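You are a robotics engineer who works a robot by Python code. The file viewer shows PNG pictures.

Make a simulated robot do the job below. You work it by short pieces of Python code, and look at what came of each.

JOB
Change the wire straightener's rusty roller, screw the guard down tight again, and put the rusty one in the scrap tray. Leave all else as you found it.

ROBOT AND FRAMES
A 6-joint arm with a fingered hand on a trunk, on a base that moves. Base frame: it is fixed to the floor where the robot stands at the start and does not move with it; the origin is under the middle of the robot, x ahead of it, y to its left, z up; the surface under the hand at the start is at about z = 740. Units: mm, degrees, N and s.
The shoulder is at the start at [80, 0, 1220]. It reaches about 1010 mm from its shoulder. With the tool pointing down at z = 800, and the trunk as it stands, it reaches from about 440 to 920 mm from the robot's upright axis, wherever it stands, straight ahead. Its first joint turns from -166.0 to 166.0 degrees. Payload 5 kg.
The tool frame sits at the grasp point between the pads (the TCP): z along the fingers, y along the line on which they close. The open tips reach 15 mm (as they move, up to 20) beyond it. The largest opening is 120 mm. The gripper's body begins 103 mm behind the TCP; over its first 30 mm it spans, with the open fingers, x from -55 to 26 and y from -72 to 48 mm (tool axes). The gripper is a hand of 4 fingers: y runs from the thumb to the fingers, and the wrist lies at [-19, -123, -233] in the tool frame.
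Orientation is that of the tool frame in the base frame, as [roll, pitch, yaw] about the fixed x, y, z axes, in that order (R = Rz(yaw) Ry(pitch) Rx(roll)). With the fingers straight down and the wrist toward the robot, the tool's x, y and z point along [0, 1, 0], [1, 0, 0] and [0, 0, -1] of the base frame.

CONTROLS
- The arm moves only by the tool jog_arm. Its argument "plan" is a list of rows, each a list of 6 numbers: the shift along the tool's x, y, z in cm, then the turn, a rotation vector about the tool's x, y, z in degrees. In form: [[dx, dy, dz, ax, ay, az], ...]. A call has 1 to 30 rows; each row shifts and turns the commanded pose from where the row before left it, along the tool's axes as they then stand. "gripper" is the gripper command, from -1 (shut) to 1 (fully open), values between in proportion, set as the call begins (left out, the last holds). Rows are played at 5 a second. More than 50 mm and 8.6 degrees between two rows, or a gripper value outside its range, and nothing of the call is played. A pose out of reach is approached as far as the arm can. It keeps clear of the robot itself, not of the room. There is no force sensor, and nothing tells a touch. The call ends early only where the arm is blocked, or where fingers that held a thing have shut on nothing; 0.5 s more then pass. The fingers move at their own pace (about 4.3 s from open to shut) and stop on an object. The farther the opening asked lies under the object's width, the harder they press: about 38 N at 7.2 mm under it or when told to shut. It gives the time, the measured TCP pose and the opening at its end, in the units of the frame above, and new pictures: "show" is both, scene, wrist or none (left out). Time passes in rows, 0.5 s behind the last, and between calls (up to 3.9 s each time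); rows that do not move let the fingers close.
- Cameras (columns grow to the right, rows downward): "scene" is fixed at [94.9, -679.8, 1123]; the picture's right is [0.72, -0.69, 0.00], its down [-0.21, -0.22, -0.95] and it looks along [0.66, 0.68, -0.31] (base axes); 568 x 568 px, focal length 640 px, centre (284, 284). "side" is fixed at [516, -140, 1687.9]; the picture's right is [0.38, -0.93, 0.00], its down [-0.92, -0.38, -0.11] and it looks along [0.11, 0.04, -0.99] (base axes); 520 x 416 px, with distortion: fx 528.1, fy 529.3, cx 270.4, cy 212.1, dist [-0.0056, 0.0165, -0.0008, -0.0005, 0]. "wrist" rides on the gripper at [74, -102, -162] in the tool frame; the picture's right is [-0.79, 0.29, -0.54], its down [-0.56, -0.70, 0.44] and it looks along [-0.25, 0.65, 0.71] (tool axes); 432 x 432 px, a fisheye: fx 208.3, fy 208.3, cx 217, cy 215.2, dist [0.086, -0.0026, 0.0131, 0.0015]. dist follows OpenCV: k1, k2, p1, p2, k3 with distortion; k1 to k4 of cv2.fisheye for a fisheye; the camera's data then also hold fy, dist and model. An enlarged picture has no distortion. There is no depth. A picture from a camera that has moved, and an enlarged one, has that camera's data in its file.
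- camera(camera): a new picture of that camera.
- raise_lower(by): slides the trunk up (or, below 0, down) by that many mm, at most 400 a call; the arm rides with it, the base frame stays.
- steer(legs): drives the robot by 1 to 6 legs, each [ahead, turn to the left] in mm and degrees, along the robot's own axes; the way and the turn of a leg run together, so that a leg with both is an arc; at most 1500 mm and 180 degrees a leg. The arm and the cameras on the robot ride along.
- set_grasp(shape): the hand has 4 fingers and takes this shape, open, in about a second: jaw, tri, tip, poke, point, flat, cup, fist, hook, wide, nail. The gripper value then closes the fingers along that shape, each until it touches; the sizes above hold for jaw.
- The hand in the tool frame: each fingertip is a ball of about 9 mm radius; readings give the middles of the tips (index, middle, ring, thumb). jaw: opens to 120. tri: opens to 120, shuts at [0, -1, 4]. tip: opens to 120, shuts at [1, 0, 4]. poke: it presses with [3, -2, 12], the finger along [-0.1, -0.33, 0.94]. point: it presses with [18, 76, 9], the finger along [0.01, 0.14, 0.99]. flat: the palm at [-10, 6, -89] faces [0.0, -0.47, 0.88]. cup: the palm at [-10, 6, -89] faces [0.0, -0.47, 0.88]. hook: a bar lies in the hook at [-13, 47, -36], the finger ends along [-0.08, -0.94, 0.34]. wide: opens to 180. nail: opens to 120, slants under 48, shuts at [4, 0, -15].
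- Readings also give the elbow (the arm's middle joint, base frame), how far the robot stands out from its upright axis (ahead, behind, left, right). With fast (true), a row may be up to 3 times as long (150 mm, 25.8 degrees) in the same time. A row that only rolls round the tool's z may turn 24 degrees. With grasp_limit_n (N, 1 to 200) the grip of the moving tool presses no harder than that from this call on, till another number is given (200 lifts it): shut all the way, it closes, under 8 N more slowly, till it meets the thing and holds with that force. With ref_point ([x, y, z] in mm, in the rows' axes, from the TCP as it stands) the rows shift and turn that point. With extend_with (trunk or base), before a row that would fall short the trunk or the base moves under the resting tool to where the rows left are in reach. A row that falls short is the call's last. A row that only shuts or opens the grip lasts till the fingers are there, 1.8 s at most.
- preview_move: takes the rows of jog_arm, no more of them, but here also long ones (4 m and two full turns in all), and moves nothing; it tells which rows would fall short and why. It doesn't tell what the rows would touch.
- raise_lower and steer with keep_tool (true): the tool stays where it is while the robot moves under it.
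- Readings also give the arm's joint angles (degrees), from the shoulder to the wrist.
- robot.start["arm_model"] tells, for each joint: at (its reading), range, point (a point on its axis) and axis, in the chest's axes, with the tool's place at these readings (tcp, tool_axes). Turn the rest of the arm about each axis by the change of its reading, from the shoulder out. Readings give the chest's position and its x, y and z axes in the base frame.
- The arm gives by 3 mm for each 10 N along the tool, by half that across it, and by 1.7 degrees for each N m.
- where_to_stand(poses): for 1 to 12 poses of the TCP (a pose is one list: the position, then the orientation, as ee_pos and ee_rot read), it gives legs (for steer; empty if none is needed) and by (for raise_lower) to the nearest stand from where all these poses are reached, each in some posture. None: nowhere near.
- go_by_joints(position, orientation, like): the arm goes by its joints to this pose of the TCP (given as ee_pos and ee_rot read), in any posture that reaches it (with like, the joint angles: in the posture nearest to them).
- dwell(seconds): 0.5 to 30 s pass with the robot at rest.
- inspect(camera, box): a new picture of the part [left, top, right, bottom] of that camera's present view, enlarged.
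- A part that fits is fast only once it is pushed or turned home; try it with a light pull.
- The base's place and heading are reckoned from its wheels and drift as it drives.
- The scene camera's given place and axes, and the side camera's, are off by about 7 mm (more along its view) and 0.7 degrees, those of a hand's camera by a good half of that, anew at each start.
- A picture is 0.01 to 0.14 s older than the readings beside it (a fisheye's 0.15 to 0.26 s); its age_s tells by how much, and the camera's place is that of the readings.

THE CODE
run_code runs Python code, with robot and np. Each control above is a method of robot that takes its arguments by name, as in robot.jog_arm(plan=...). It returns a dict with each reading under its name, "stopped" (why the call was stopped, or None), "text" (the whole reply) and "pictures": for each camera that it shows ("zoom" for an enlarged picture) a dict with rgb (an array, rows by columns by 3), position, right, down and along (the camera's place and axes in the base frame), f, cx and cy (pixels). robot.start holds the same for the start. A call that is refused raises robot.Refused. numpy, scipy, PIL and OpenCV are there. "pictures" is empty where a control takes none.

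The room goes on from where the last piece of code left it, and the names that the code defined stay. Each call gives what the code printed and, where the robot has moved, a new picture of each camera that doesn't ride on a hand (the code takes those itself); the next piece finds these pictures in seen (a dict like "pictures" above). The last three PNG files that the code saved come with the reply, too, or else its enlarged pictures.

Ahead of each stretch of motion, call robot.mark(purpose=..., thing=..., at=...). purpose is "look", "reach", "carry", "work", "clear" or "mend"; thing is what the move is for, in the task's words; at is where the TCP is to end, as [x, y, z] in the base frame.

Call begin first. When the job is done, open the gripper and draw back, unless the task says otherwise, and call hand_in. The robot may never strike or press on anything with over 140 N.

Request:
begin()

```text
The code runs in /workdir/runs/start0.
time_s: 0.0
ee_pos: [591.1, -72.3, 906.2]
ee_rot: [180.0, 0.0, 90.1]
opening: 119.7
shape: jaw
fingertips: [[8.3, 67.6, 3.7], [-14.1, 68.9, 5.4], [-35.9, 69.0, -0.6], [-0.6, -69.6, 2.2]]
joint angles: [13.3, 23.4, 0.0, 127.0, 8.7, -114.0, -7.1]
elbow: [271.4, -46.0, 861.8]
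trunk travel left (down, up): [-499.0, 341.0]
robot x, y, heading: [1.3, -0.5, -0.1]
stands out: [683.0, 296.0, 338.0, 338.0]
chest position: [0.1, -0.7, 1219.3]
chest axes: [[1.0, 0.0, -0.0001], [0.0, 1.0, 0.0], [0.0001, 0.0, 1.0]]
at 0 s; pictures: scene, side
```

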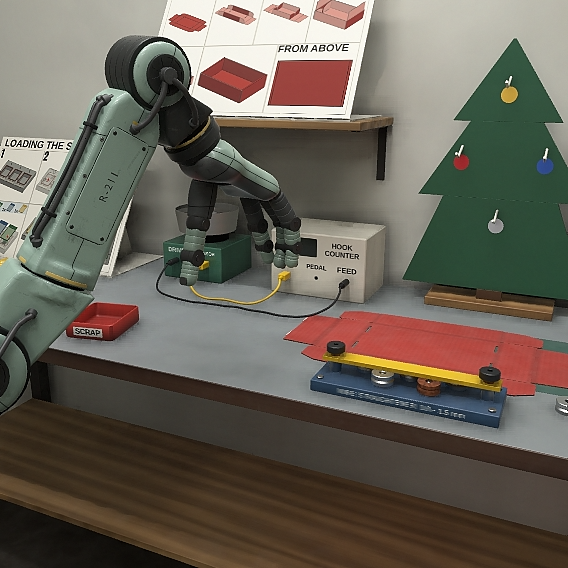

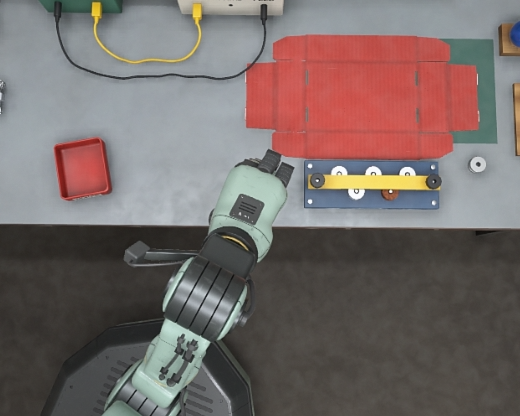

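```python
from PIL import Image
import json
print(robot.start.keys())
for k,v in robot.start.items():
    if k not in('pictures',): print(k, v)
for c,p in robot.start['pictures'].items():
    print(c,{k:(v if k!='rgb' else v.shape) for k,v in p.items()})
z1=robot.inspect(camera='side',box=[295,140,395,220])
z2=robot.inspect(camera='side',box=[395,140,495,220])
z3=robot.inspect(camera='scene',box=[300,280,568,480])
for i,z in enumerate((z1,z2,z3)):
    p=z['pictures']['zoom']
    print({k:(v if k!='rgb' else v.shape) for k,v in p.items()})
print(z1['text'])
```

```text
dict_keys(['stopped', 'text', 'time_s', 'ee_pos', 'ee_rot', 'opening', 'shape', 'fingertips', 'joint angles', 'elbow', 'trunk travel left (down, up)', 'robot x, y, heading', 'stands out', 'chest position', 'chest axes', 'pictures', 'arm_model'])
stopped None
text time_s: 0.0
ee_pos: [591.1, -72.3, 906.2]
ee_rot: [180.0, 0.0, 90.1]
opening: 119.7
shape: jaw
fingertips: [[8.3, 67.6, 3.7], [-14.1, 68.9, 5.4], [-35.9, 69.0, -0.6], [-0.6, -69.6, 2.2]]
joint angles: [13.3, 23.4, 0.0, 127.0, 8.7, -114.0, -7.1]
elbow: [271.4, -46.0, 861.8]
trunk travel left (down, up): [-499.0, 341.0]
robot x, y, heading: [1.3, -0.5, -0.1]
stands out: [683.0, 296.0, 338.0, 338.0]
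chest position: [0.1, -0.7, 1219.3]
chest axes: [[1.0, 0.0, -0.0001], [0.0, 1.0, 0.0], [0.0001, 0.0, 1.0]]
time_s 0.0
ee_pos [591.1, -72.3, 906.2]
ee_rot [180.0, 0.0, 90.1]
opening 119.7
shape jaw
fingertips [[8.3, 67.6, 3.7], [-14.1, 68.9, 5.4], [-35.9, 69.0, -0.6], [-0.6, -69.6, 2.2]]
joint angles [13.3, 23.4, 0.0, 127.0, 8.7, -114.0, -7.1]
elbow [271.4, -46.0, 861.8]
trunk travel left (down, up) [-499.0, 341.0]
robot x, y, heading [1.3, -0.5, -0.1]
stands out [683.0, 296.0, 338.0, 338.0]
chest position [0.1, -0.7, 1219.3]
chest axes [[1.0, 0.0, -0.0001], [0.0, 1.0, 0.0], [0.0001, 0.0, 1.0]]
arm_model {'at': [13.27, 23.45, 0.0, 127.02, 8.68, -113.96, -7.11], 'range': [[-164.0, 164.0], [-66.0, 124.0], [0.0, 0.0], [2.0, 147.0], [-164.0, 164.0], [-115.0, 115.0], [-172.0, 172.0]], 'point': [[79.9, 0.0, 105.1], [79.9, 0.0, 0.1], [127.2, -11.1, -112.0], [272.2, -45.3, -358.0], [357.1, -65.3, -282.5], [468.0, -91.5, -81.4], [510.1, -91.5, -137.3]], 'axis': [[0.0001, 0.0, -1.0], [-0.2295, -0.9733, 0.0], [0.0, 0.0, 0.0], [-0.2295, -0.9733, 0.0], [0.4797, -0.1131, 0.8701], [-0.0991, -0.9923, -0.0743], [0.6019, -0.0003, -0.7986]], 'slides': [False, False, False, False, False, False, False], 'tcp': [591.0, -72.1, -314.3], 'tool_axes': [[0.0002, 1.0, -0.0002], [1.0, -0.0002, 0.0001], [0.0001, -0.0002, -1.0]]}
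scene {'position': array([  94.9, -679.8, 1123. ]), 'right': array([ 0.7197, -0.6943,  0.    ]), 'down': array([-0.2141, -0.2219, -0.9513]), 'along': array([ 0.6604,  0.6847, -0.3084]), 'f': 639.7, 'cx': 284.0, 'cy': 284.0, 'age_s': 0.033, 'rgb': (568, 568, 3)}
wrist {'position': array([4.8850e+02, 9.0000e-01, 1.0666e+03]), 'right': array([ 0.2877, -0.7883,  0.5439]), 'down': array([-0.7006, -0.5604, -0.4417]), 'along': array([ 0.653 , -0.2539, -0.7135]), 'f': 208.3, 'cx': 217.0, 'cy': 215.2, 'fy': 208.3, 'dist': array([ 0.086 , -0.0026,  0.0131,  0.0015]), 'model': 'fisheye', 'age_s': 0.205, 'rgb': (432, 432, 3)}
side {'position': array([ 516. , -140. , 1687.9]), 'right': array([ 0.3784, -0.9256,  0.    ]), 'down': array([-0.9196, -0.3759, -0.1144]), 'along': array([ 0.1059,  0.0433, -0.9934]), 'f': 528.1, 'cx': 270.4, 'cy': 212.1, 'fy': 529.3, 'dist': array([-0.0056,  0.0165, -0.0008, -0.0005,  0.    ]), 'model': 'radial', 'age_s': 0.024, 'rgb': (416, 520, 3)}
{'position': array([ 516. , -140. , 1687.9]), 'right': array([ 0.3784, -0.9256,  0.    ]), 'down': array([-0.9196, -0.3759, -0.1144]), 'along': array([ 0.1059,  0.0433, -0.9934]), 'f': 2742.8, 'cx': -127.9, 'cy': 374.7, 'age_s': 0.024, 'rgb': (417, 520, 3)}
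{'position': array([ 516. , -140. , 1687.9]), 'right': array([ 0.3784, -0.9256,  0.    ]), 'down': array([-0.9196, -0.3759, -0.1144]), 'along': array([ 0.1059,  0.0433, -0.9934]), 'f': 2740.5, 'cx': -646.8, 'cy': 374.6, 'age_s': 0.024, 'rgb': (417, 520, 3)}
{'position': array([  94.9, -679.8, 1123. ]), 'right': array([ 0.7197, -0.6943,  0.    ]), 'down': array([-0.2141, -0.2219, -0.9513]), 'along': array([ 0.6604,  0.6847, -0.3084]), 'f': 1355.8, 'cx': -33.9, 'cy': 80.5, 'age_s': 0.033, 'rgb': (568, 568, 3)}
5.19 times; it has an f, cx and cy of its own
at 0 s; pictures: 002_zoom.png, 003_zoom.png, 004_zoom.png
```

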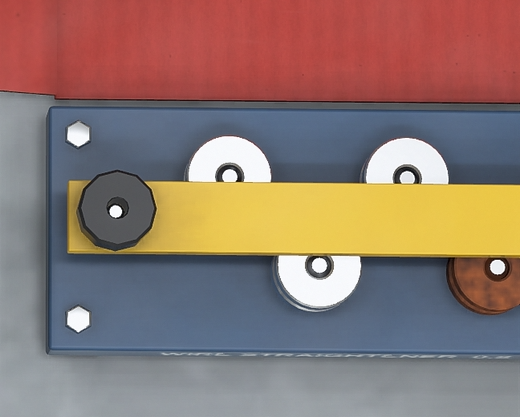

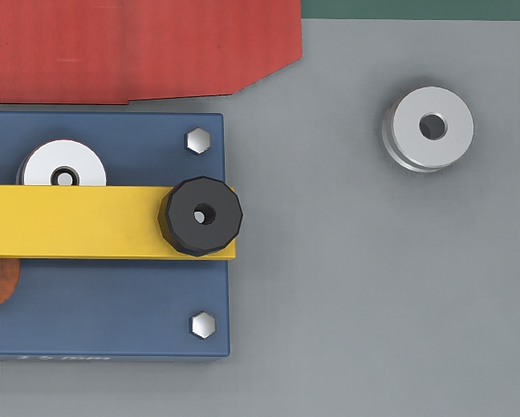

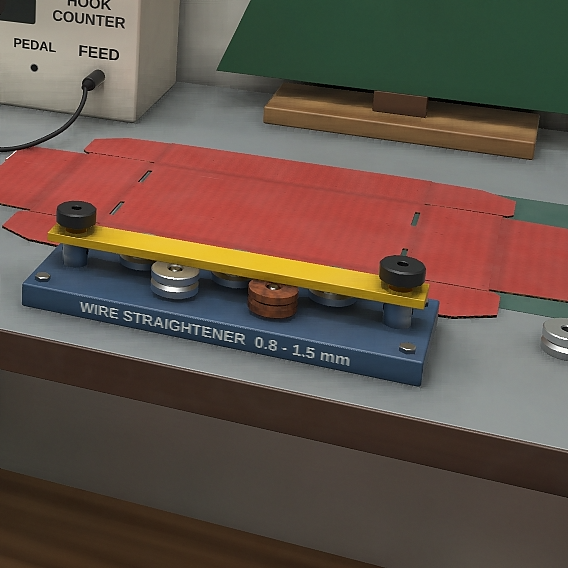

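```python
Z={}
def insp(name,cam,box):
    r=robot.inspect(camera=cam,box=box); p=r['pictures']['zoom']; Z[name]=p
    Image.fromarray(p['rgb']).resize((p['rgb'].shape[1]*2,p['rgb'].shape[0]*2),Image.LANCZOS).save(name+'.png')
    print(name,p['f'],p['cx'],p['cy'],p['rgb'].shape)
    return p
insp('scL','scene',[300,325,380,405])
insp('scM','scene',[365,340,445,420])
insp('scR','scene',[450,350,530,430])
```

```text
scL 4541.9 -113.6 -291.1 (568, 568, 3)
scM 4541.9 -575.1 -397.6 (568, 568, 3)
scR 4541.9 -1178.6 -468.6 (568, 568, 3)
at 0 s; pictures: scL.png, scM.png, scR.png
```

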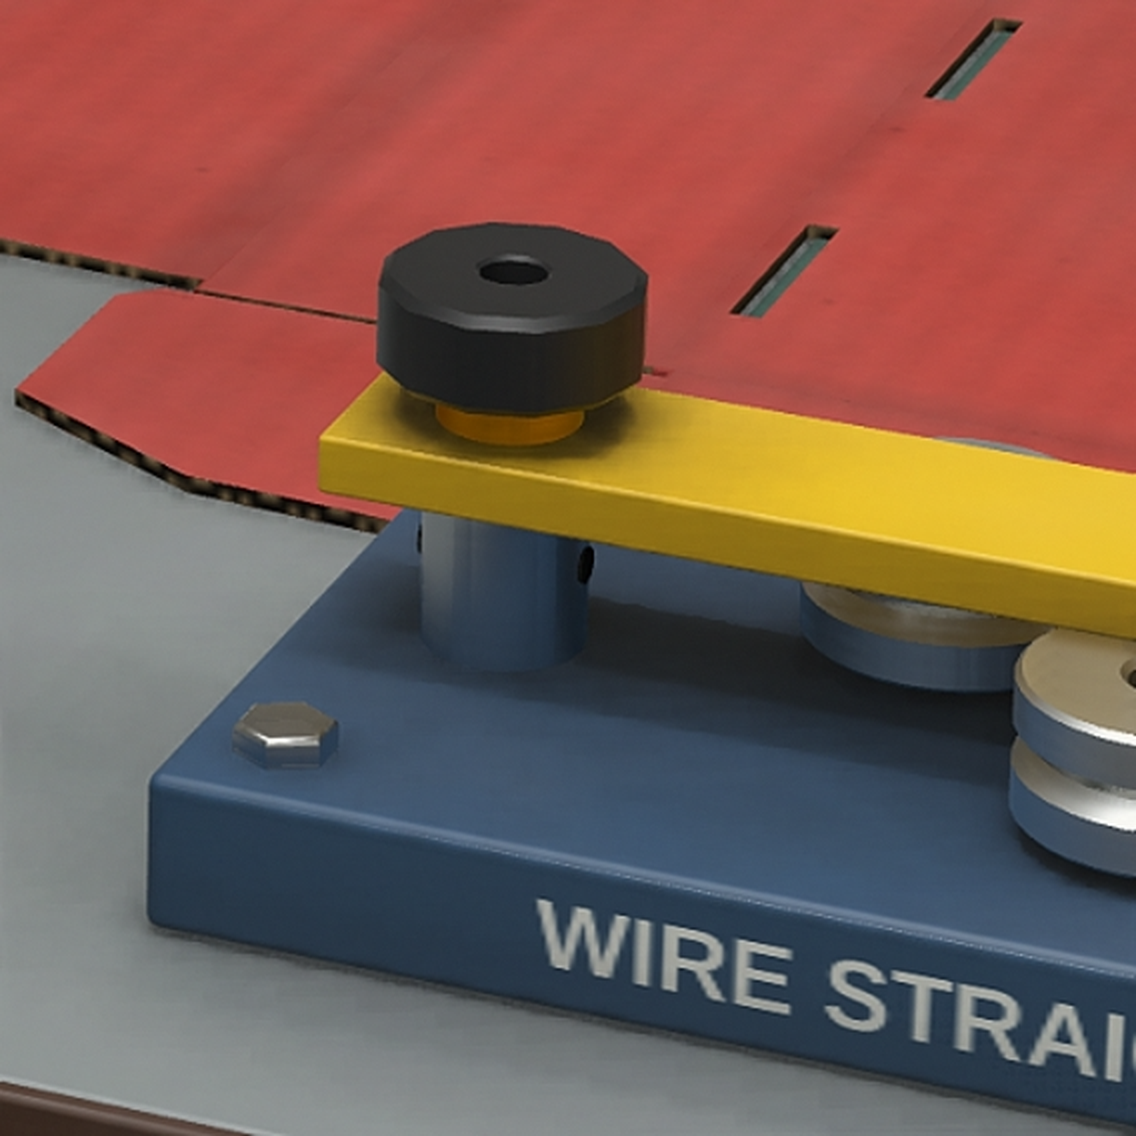

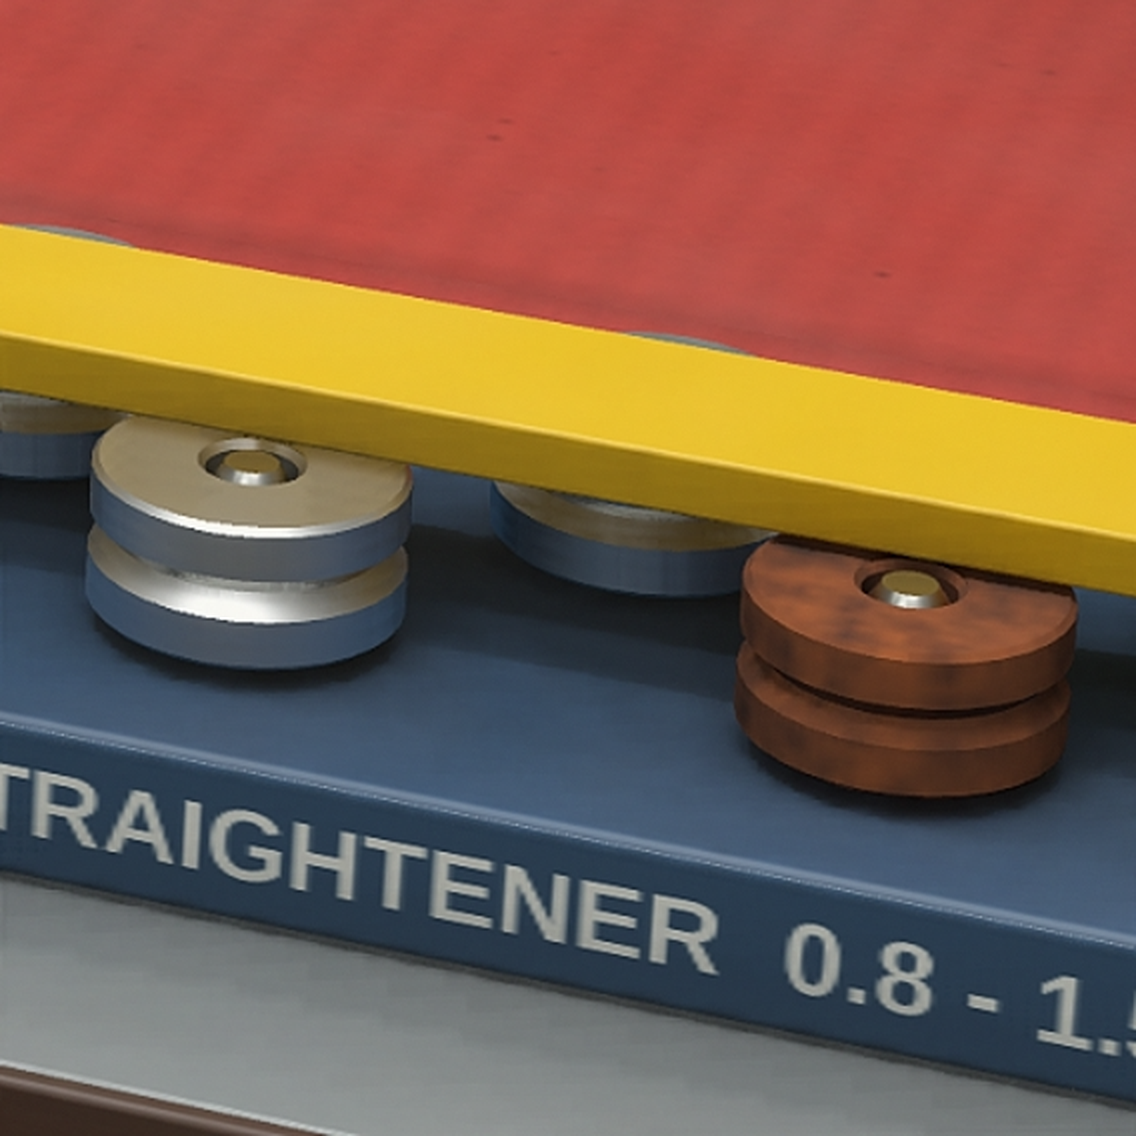

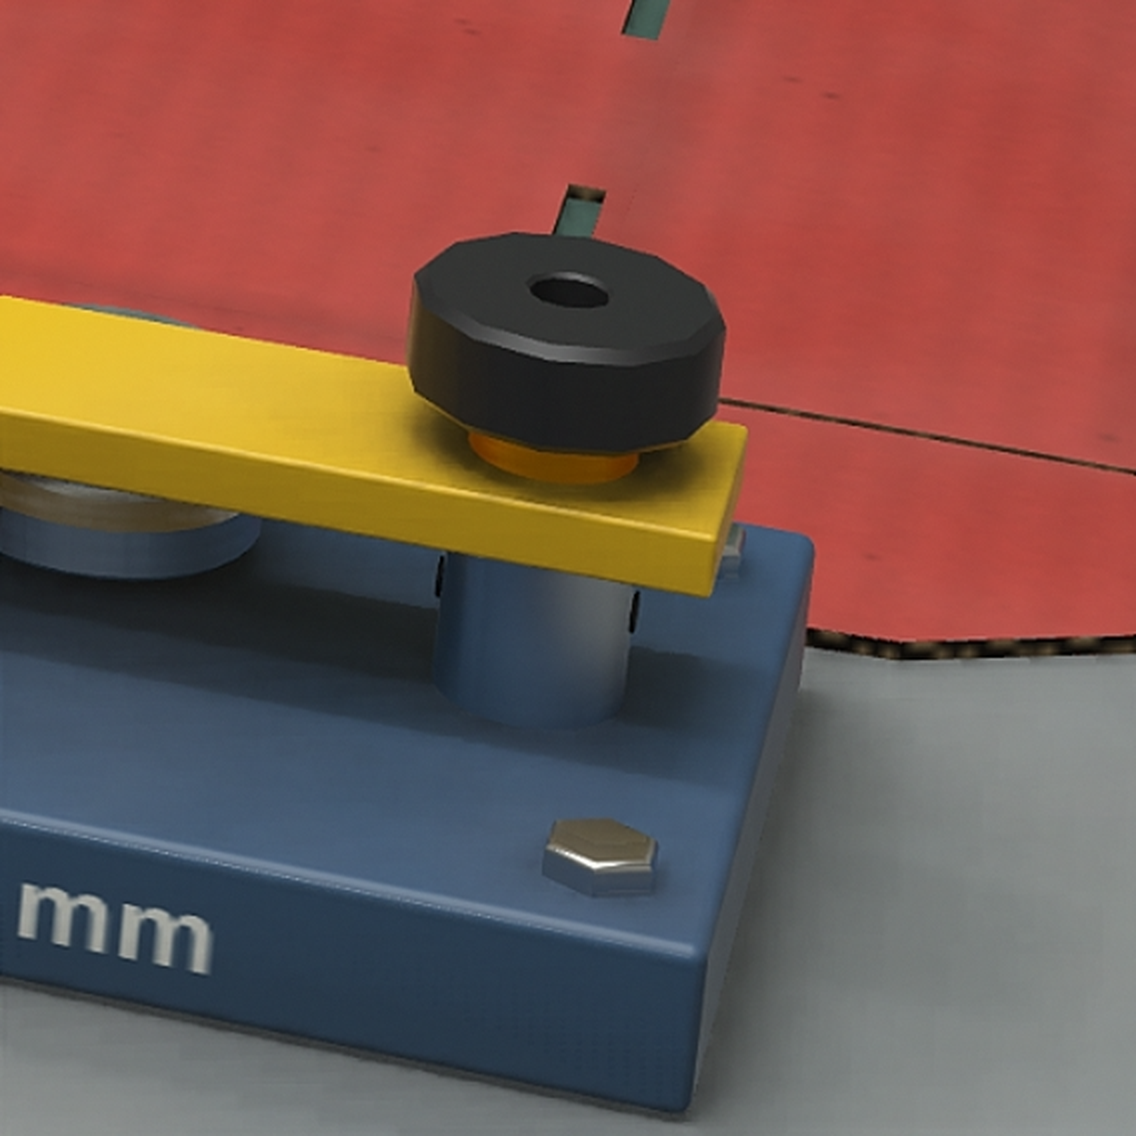

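```python
insp('sdL','side',[298,155,363,207+5])
insp('sdM','side',[355,155,420,212])
insp('sdR','side',[420,150,495,212])
```

```text
sdL 3874.5 -181.3 417.8 (417, 520, 3)
sdM 3874.5 -599.9 417.8 (417, 520, 3)
sdR 3555.5 -1000.9 417.2 (417, 520, 3)
at 0 s; pictures: sdL.png, sdM.png, sdR.png
```

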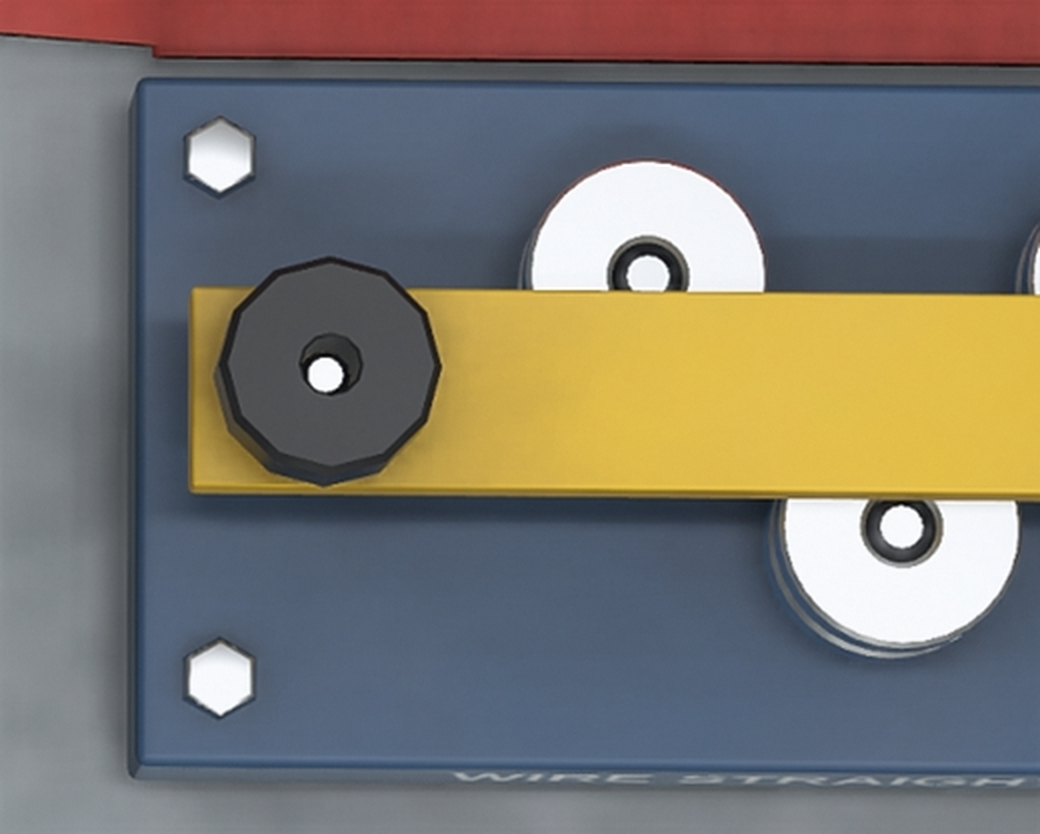

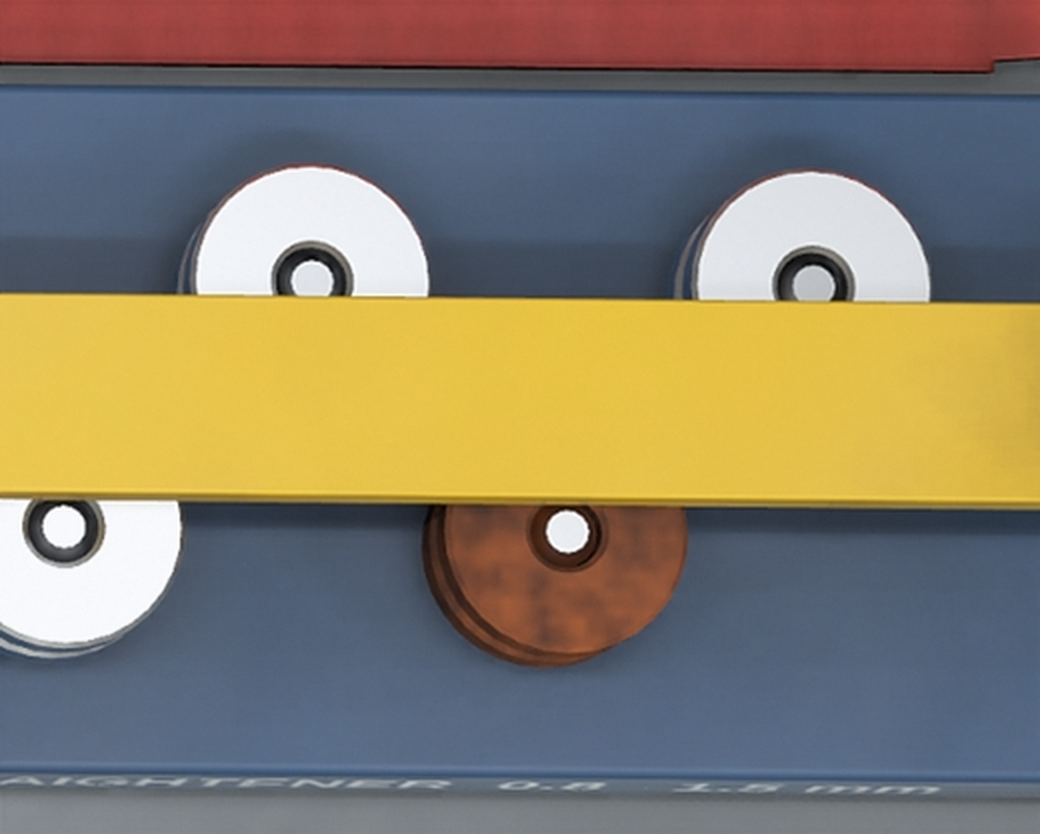

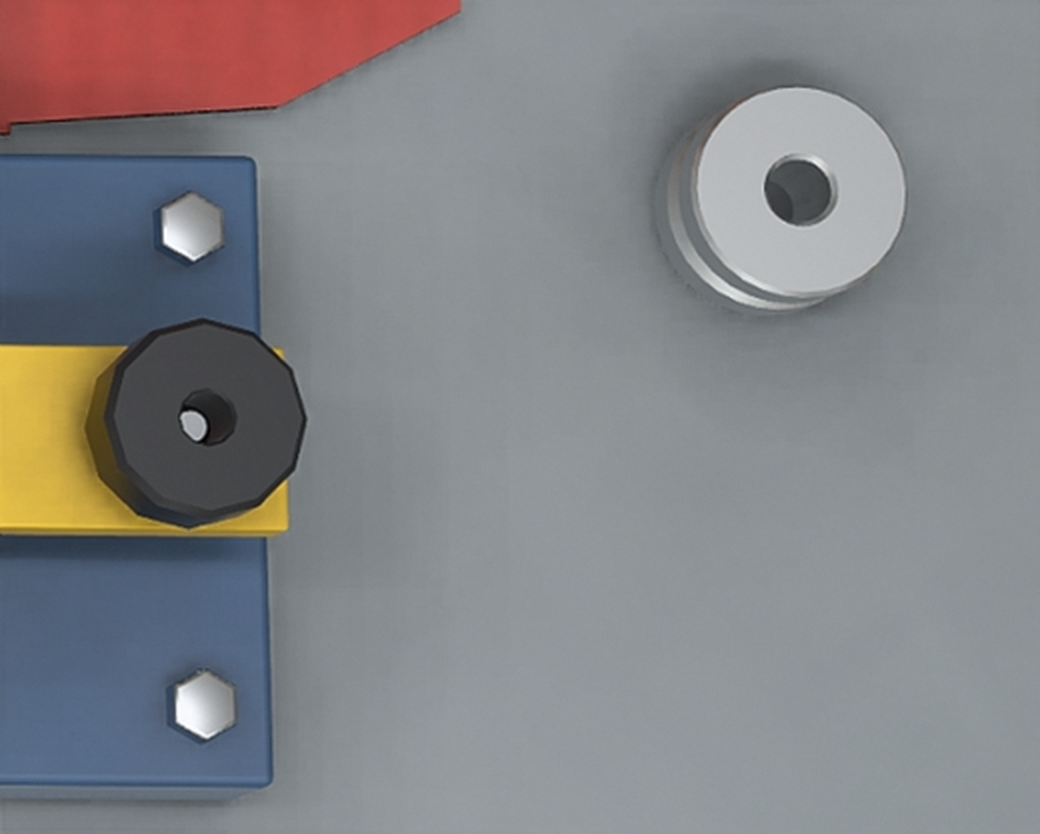

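```python
w=robot.camera(camera='wrist')['pictures']['wrist']; Z['w0']=w
Image.fromarray(w['rgb']).resize((864,864),Image.LANCZOS).save('w0.png')
insp('scN','scene',[508,370,568,430])
insp('scT','scene',[55,275,155,375])
```

```text
scN 6055.9 -2120.5 -814.1 (568, 568, 3)
scT 3633.5 1300.7 51.1 (568, 568, 3)
at 0 s; pictures: w0.png, scN.png, scT.png
```

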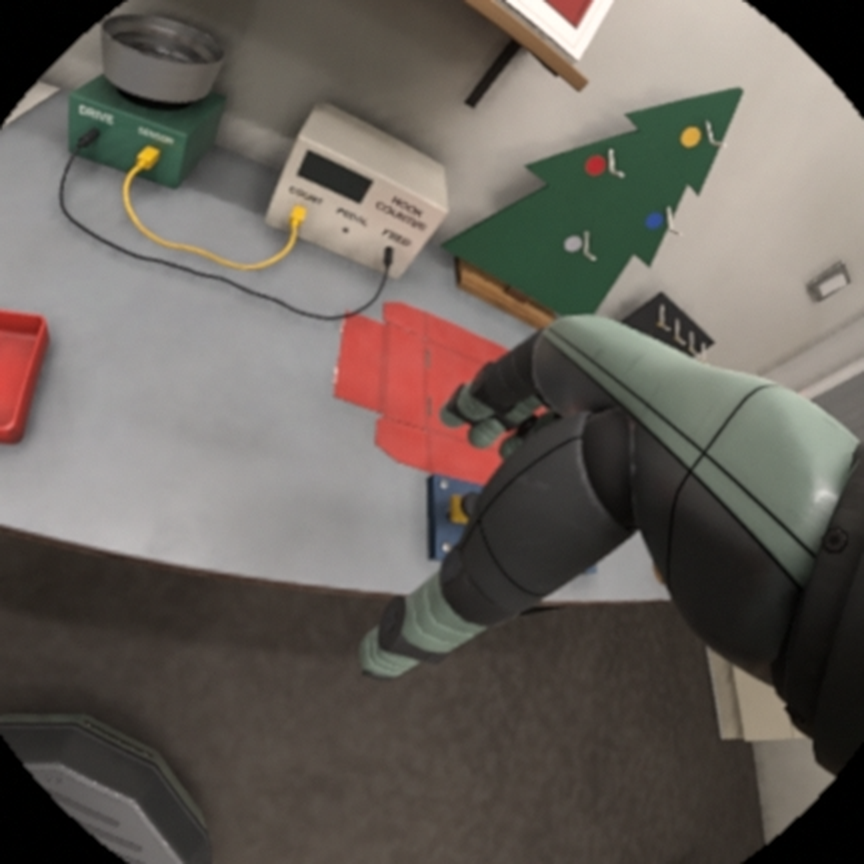

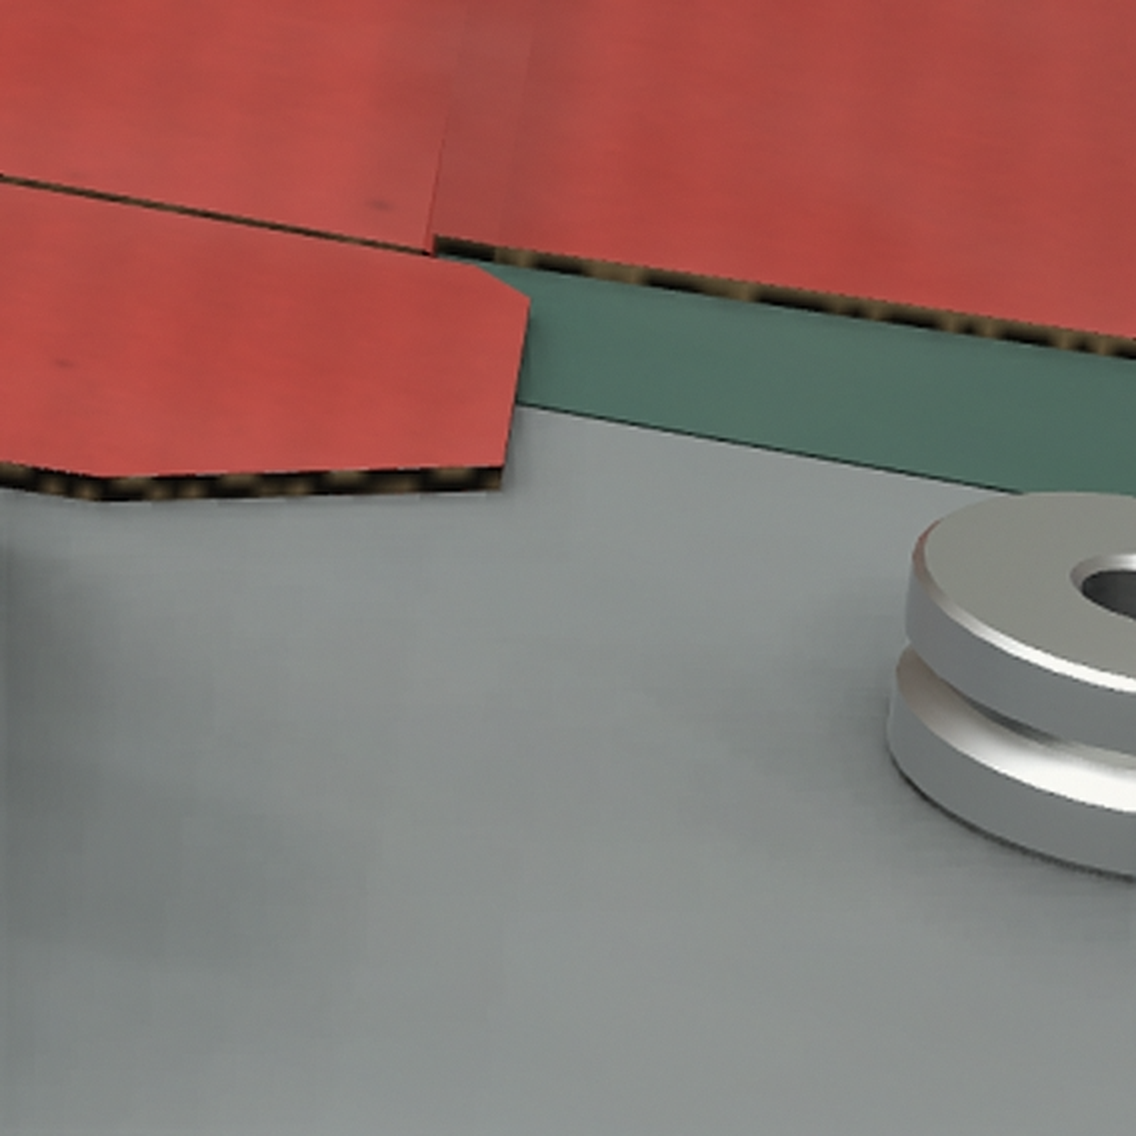

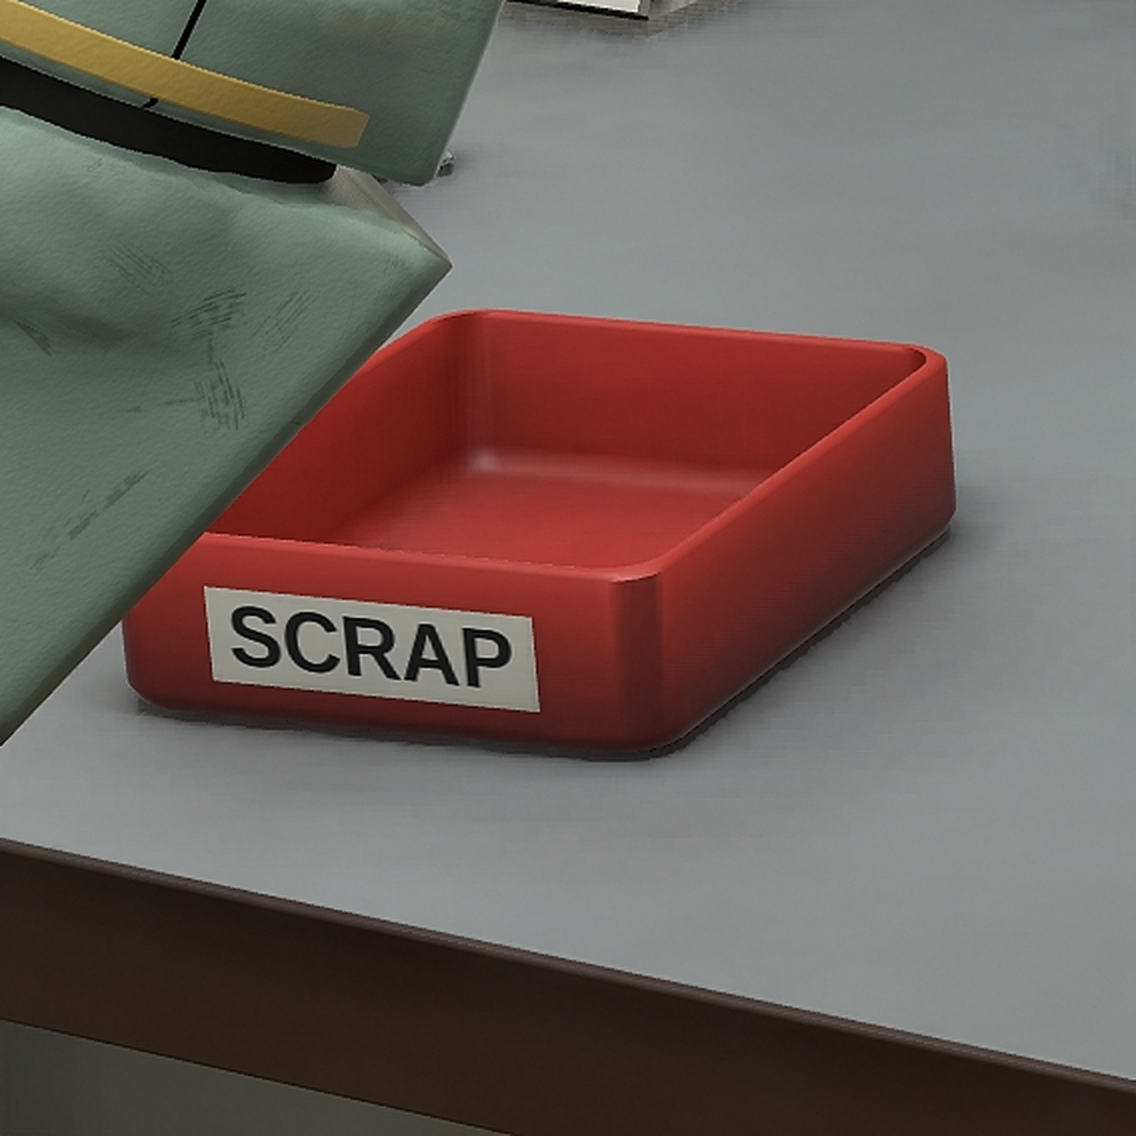

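```python
import cv2
from scipy.spatial.transform import Rotation as Rot
from scipy.optimize import least_squares
np.set_printoptions(precision=2,suppress=True,linewidth=160)
def ray(p,u,v,s=2):
    # u,v in the s-times enlarged picture (pixel-edge coords)
    u=u/s; v=v/s
    if p.get('model')=='fisheye':
        K=np.array([[p['f'],0,p['cx']],[0,p['fy'],p['cy']],[0,0,1]])
        x,y=cv2.fisheye.undistortPoints(np.array([[[u,v]]],float),K,np.array(p['dist'],float))[0,0]
    elif p.get('model')=='radial':
        K=np.array([[p['f'],0,p['cx']],[0,p['fy'],p['cy']],[0,0,1]])
        x,y=cv2.undistortPoints(np.array([[[u,v]]],float),K,np.array(p['dist'],float))[0,0]
    else:
        x=(u-p['cx'])/p['f']; y=(v-p['cy'])/p['f']
    d=np.array(p['right'])*x+np.array(p['down'])*y+np.array(p['along'])
    return np.array(p['position'],float), d/np.linalg.norm(d)
def tri(*rs):
    A=np.zeros((3,3));b=np.zeros(3)
    for o,d in rs:
        M=np.eye(3)-np.outer(d,d);A+=M;b+=M@o
    X=np.linalg.solve(A,b)
    return X,[np.linalg.norm(np.cross(X-o,d)) for o,d in rs]
def onz(r,z):
    o,d=r; return o+d*(z-o[2])/d[2]
F={'nutL':(('scL',514,270),('sdL',331,364)),
'nutR':(('scR',569,289),('sdR',207,417)),
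'rust':(('scM',910,583),('sdM',568,531)),
'roll':(('scM',252,463),('sdM',63,526)),
'gFL':(('scL',320,436),('sdL',192,487)),
'gFR':(('scR',715,538),('sdR',288,529)),
'gBR':(('scR',747,427),('sdR',284,349)),
'boltFL':(('scL',287,720),('sdL',221,677)),
'boltFR':(('scR',601,840),('sdR',205,704)),
'new':(('scN',1145,588),('sdR',802,189)),
'bFL':(('scL',152,778),('sdL',138,765)),
'bFR':(('scR',702,955),('sdR',272,785)),
'bBR':(('scR',812,537),('sdR',255,158)),
}
for k,(a,b) in F.items():
    print(k,*tri(ray(Z[a[0]],*a[1:]),ray(Z[b[0]],*b[1:])))
```

```text
nutL [ 696.72 -155.93  780.2 ] [np.float64(0.8352590359403519), np.float64(0.8352590359403014)]
nutR [ 770.28 -343.36  781.75] [np.float64(0.7675001629208967), np.float64(0.7675001629206862)]
rust [ 730.29 -283.59  759.5 ] [np.float64(0.16459078332039184), np.float64(0.16459078332040214)]
roll [ 708.24 -227.23  758.84] [np.float64(0.4061744579662781), np.float64(0.4061744579663416)]
gFL [ 679.68 -146.49  765.26] [np.float64(1.235402353483427), np.float64(1.2354023534835523)]
gFR [ 764.54 -361.69  766.79] [np.float64(0.7631932332897199), np.float64(0.7631932332896764)]
gBR [ 786.86 -352.94  766.36] [np.float64(0.9084511388385548), np.float64(0.9084511388385056)]
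boltFL [ 662.56 -158.64  745.69] [np.float64(1.221460100941839), np.float64(1.221460100941845)]
boltFR [ 743.62 -364.53  747.19] [np.float64(0.5045670891649504), np.float64(0.5045670891650276)]
new [ 840.99 -415.44  741.55] [np.float64(1.5252424536027607), np.float64(1.5252424536028137)]
bFL [ 649.31 -153.51  742.42] [np.float64(1.5433869547257273), np.float64(1.5433869547259491)]
bFR [ 737.5  -377.33  744.03] [np.float64(0.5235521425645051), np.float64(0.5235521425643711)]
bBR [ 817.11 -345.88  742.33] [np.float64(0.8777345691050078), np.float64(0.8777345691049492)]
at 0 s; pictures: none, as the robot has not moved
```

```python
AM=robot.start['arm_model']
q0=np.array(AM['at']);QR=np.array(AM['range']);PT=np.array(AM['point']);AX=np.array(AM['axis'])
tcp0=np.array(AM['tcp']);Rt0=np.array(AM['tool_axes']).T
idx=[0,1,3,4,5,6]
def fk(q,full=False):
    R=np.eye(3);t=np.zeros(3);pts=[];axs=[]
    for i in idx:
        a=AX[i]/np.linalg.norm(AX[i])
        pts.append(R@PT[i]+t);axs.append(R@a)
        Ri=cv2.Rodrigues(a*np.radians(q[i]-q0[i]))[0]
        t=R@(PT[i]-Ri@PT[i])+t;R=R@Ri
    if full: return R@tcp0+t,R@Rt0,np.array(pts),np.array(axs)
    return R@tcp0+t,R@Rt0
def ik(p,R,q,it=30):
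    q=np.array(q,float)
    for _ in range(it):
        pp,RR,pts,axs=fk(q,True)
        e=np.r_[p-pp,200*Rot.from_matrix(R@RR.T).as_rotvec()]
        if np.linalg.norm(e)<0.05: return q,True
        J=np.vstack([np.cross(axs,pp-pts).T,200*axs.T])
        dq=np.degrees(np.linalg.solve(J.T@J+4*np.eye(6),J.T@e))
        dq*=min(1,15/np.abs(dq).max())
        q[idx]+=dq
    return q,False
def Rdown(yaw): return Rot.from_euler('xyz',[180,0,yaw],degrees=True).as_matrix()
def inlim(q,m=2): return all(QR[i,0]+m<=q[i]<=QR[i,1]-m for i in idx)
def tochest(p,R,bx,by,h,cz):
    Rz=Rot.from_euler('z',h,degrees=True).as_matrix()
    return Rz.T@(np.array(p)-[bx,by,cz]),Rz.T@R
def yawrange(dist,dz,verbose=False):
    p=np.array([80+dist,0,-dz])
    q,ok=ik(p,Rdown(90),q0,100)
    if not(ok and inlim(q)): return None
    out=[]
    for sg in(-1,1):
        qq=q.copy();y=0
        while abs(y)<300:
            q2,ok=ik(p,Rdown(90+y+sg*5),qq)
            if not(ok and inlim(q2) and q2[3]>12): break
            qq=q2;y+=sg*5
            if verbose and y%20==0: print(y,qq,fk(qq,True)[2][2])
        out.append(y)
    return out
for dz in (430,500,560,620,680,740,770):
    print(dz,[(d,yawrange(d,dz)) for d in (380,430,480,530,580,640,700,770)])
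```

```text
430 [(380, [-50, 45]), (430, [-50, 55]), (480, [-60, 60]), (530, [-65, 70]), (580, [-75, 80]), (640, [-90, 115]), (700, [-105, 85]), (770, [-70, 55])]
500 [(380, [-65, 65]), (430, [-70, 75]), (480, [-75, 80]), (530, [-80, 90]), (580, [-90, 105]), (640, [-120, 105]), (700, [-90, 75]), (770, [-60, 40])]
560 [(380, [-80, 85]), (430, [-85, 90]), (480, [-90, 95]), (530, [-100, 110]), (580, [-145, 125]), (640, [-110, 90]), (700, [-80, 60]), (770, [-45, 25])]
620 [(380, [-95, 100]), (430, [-100, 110]), (480, [-110, 125]), (530, [-160, 140]), (580, [-120, 105]), (640, [-90, 75]), (700, [-65, 45]), (770, None)]
680 [(380, [-115, 125]), (430, [-130, 155]), (480, [-160, 160]), (530, [-125, 110]), (580, [-100, 85]), (640, [-75, 55]), (700, [-40, 25]), (770, None)]
740 [(380, [-160, 165]), (430, [-160, 160]), (480, [-125, 110]), (530, [-100, 85]), (580, [-80, 60]), (640, [-50, 30]), (700, None), (770, None)]
770 [(380, [-160, 165]), (430, [-140, 125]), (480, [-110, 95]), (530, [-85, 70]), (580, [-65, 45]), (640, [-25, 10]), (700, None), (770, None)]
at 0 s; pictures: none, as the robot has not moved
```

```python
insp('f0','scene',[170,170,310,310])
insp('f1','side',[220,135,305,203])
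insp('f2','wrist',[160,170,330,345])
```

```text
f0 2595.4 462.5 462.5 (568, 568, 3)
f1 3228.3 308.2 471.4 (417, 520, 3)
f2 436.9 140.6 103.6 (432, 432, 3)
at 0 s; pictures: f0.png, f1.png, f2.png
```

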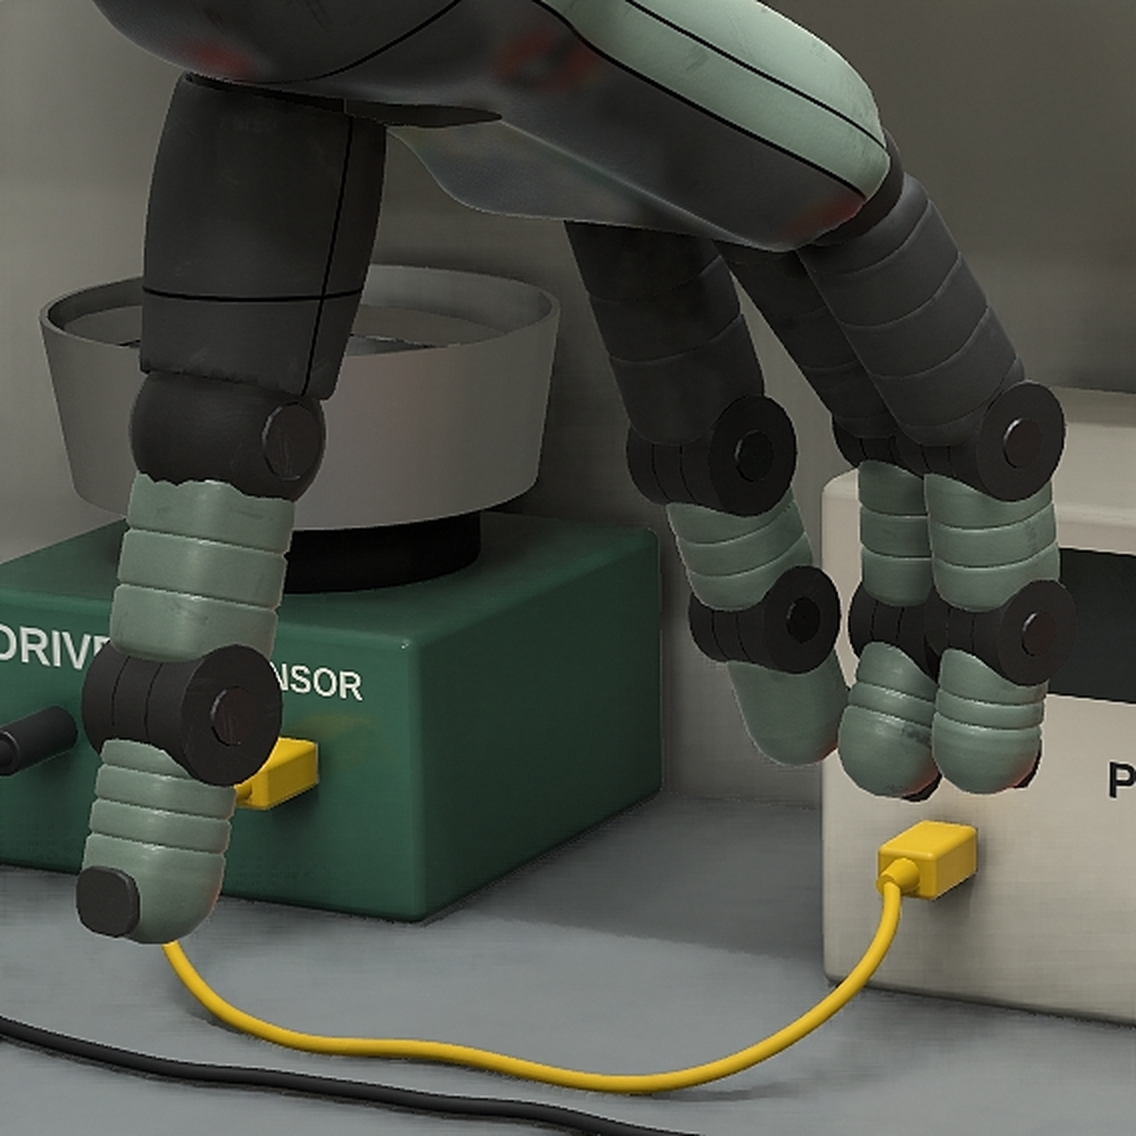

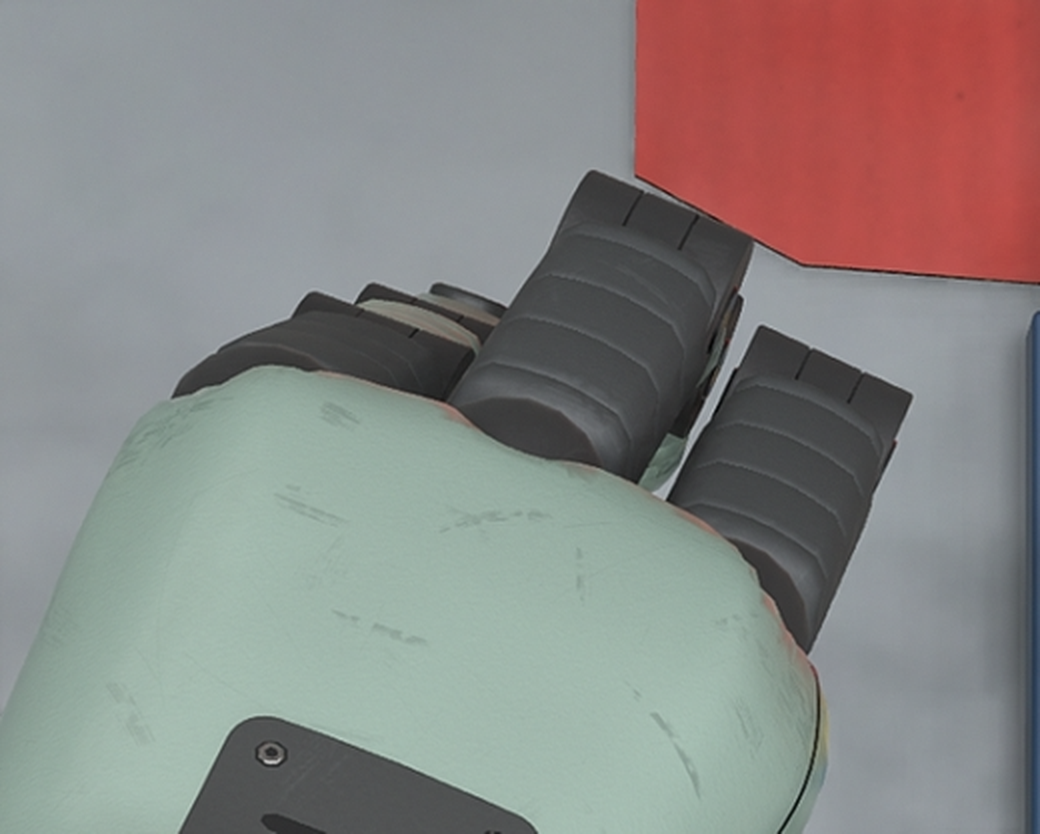

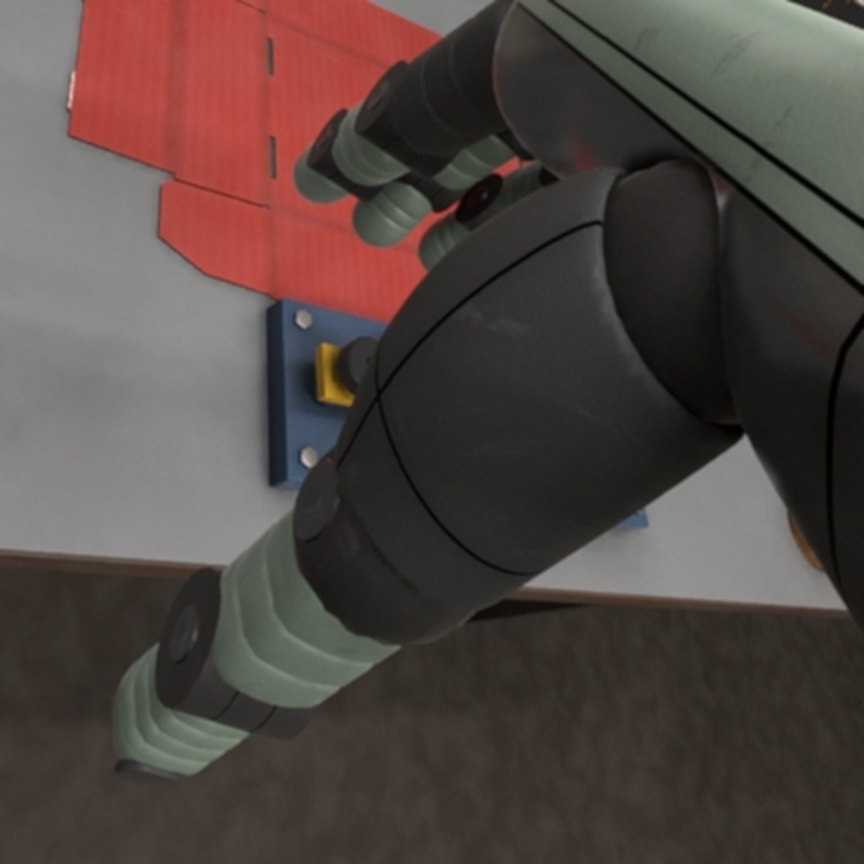

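```python
def proj(p,X,s=2):
    d=np.array(X,float)-p['position']
    return np.array([d@p['right']/(d@p['along'])*p['f']+p['cx'],d@p['down']/(d@p['along'])*p['f']+p['cy']])*s
def pose(r): return np.array(r['ee_pos'],float),Rot.from_euler('xyz',r['ee_rot'],degrees=True).as_matrix()
def tips(r):
    P,R=pose(r); return np.array(r['fingertips'])@R.T+P
for t in tips(robot.start): print(t,proj(Z['f0'],t),proj(Z['f2'],t),proj(Z['f1'],t))
sd=robot.start['pictures']['side'];sc=robot.start['pictures']['scene']
eS=np.array([770.28-696.72,-343.36+155.93,0]);eS/=np.linalg.norm(eS);eN=np.array([-eS[1],eS[0],0]);print(eS,eN,np.degrees(np.arctan2(eN[1],eN[0])))
sn=lambda X:np.array([X@eS,X@eN,X[2]])
for nm,uv,z in [('edgeL',(5,223),727),('edgeR',(500,229),727),('tray',(82,169),752),('trayc1',(55,144),752),('trayc2',(104,138),752),('trayc3',(110,193),752),('trayc4',(61,200),752),('card',(273,152),727),('card2',(246,127),727),('cable',(170,78),727),('leg',(490,233),0),('wood',(516,155),740),('wood',(516,85),740)]:
    X=onz(ray(sd,*uv,1),z);print(nm,X,sn(X))
for nm,uv,z in [('tree base L',(424,303),727),('tree base R',(552,321),727),('counter',(363,303),727)]:
    X=onz(ray(sc,*uv,1),z);print(nm,X,sn(X))
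for z in (100,200,300):
    print('shelf front',z,sn(onz(ray(sc,0,478,1),z)),sn(onz(ray(sc,250,566,1),z)))
print('wrist->boltFL',tri(ray(Z['f2'],309,457),ray(Z['scL'],287,720)),tri(ray(Z['f2'],309,457),ray(Z['sdL'],221,677)))
Image.fromarray(sd['rgb']).resize((1040,832),Image.LANCZOS).save('a.png')
Image.fromarray(sc['rgb']).resize((1136,1136),Image.LANCZOS).save('b.png')
```

```text
[658.69 -63.88 902.5 ] [793.28 638.27] [319.69 169.9 ] [483.31 377.06]
[660.02 -86.28 900.8 ] [892.19 672.13] [377.75 213.84] [654.97 437.29]
[ 660.16 -108.08  906.8 ] [986.64 661.43] [447.78 246.41] [820.1  493.03]
[521.5  -73.02 904.  ] [149.42 805.23] [165.66 710.94] [ 121.85 1433.45]
[ 0.37 -0.93  0.  ] [0.93 0.37 0.  ] 21.428345132573664
edgeL [416.3  342.95 727.  ] [-167.16  512.82  727.  ]
edgeR [ 748.33 -498.18  727.  ] [737.14 514.6  727.  ]
tray [559.48 244.22 752.  ] [-22.94 610.02 752.  ]
trayc1 [582.73 308.49 752.  ] [-74.27 655.15 752.  ]
trayc2 [626.45 231.   752.  ] [ 13.84 667.54 752.  ]
trayc3 [538.8 179.7 752. ] [ 29.57 567.21 752.  ]
trayc4 [494.08 255.6  752.  ] [-57.43 553.3  752.  ]
card [723.94 -60.21 727.  ] [320.53 651.9  727.  ]
card2 [748.81   4.34 727.  ] [269.53 698.64 727.  ]
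cable [781.88 173.22 727.  ] [124.4  791.12 727.  ]
leg [ 899.88 -743.74    0.  ] [1021.09  565.95    0.  ]
wood [ 884.27 -475.33  740.  ] [765.53 649.49 740.  ]
wood [1009.31 -431.68  740.  ] [770.58 781.83 740.  ]
tree base L [1049.51  -60.89  727.  ] [440.1  954.72 727.  ]
tree base R [1129.55 -264.66  727.  ] [659.03 954.78 727.  ]
counter [968.78  16.99 727.  ] [338.12 908.02 727.  ]
shelf front 100 [-636.5   859.82  100.  ] [122.29 850.91 100.  ]
shelf front 200 [-509.03  760.13  200.  ] [175.58 752.09 200.  ]
shelf front 300 [-381.57  660.44  300.  ] [228.87 653.27 300.  ]
wrist->boltFL (array([ 661.64, -164.99,  751.12]), [np.float64(3.8130627764601654), np.float64(3.813062776460126)]) (array([ 657.35, -158.09,  767.65]), [np.float64(1.156356394962741), np.float64(1.1563563949628437)])
at 0 s; pictures: a.png, b.png
```

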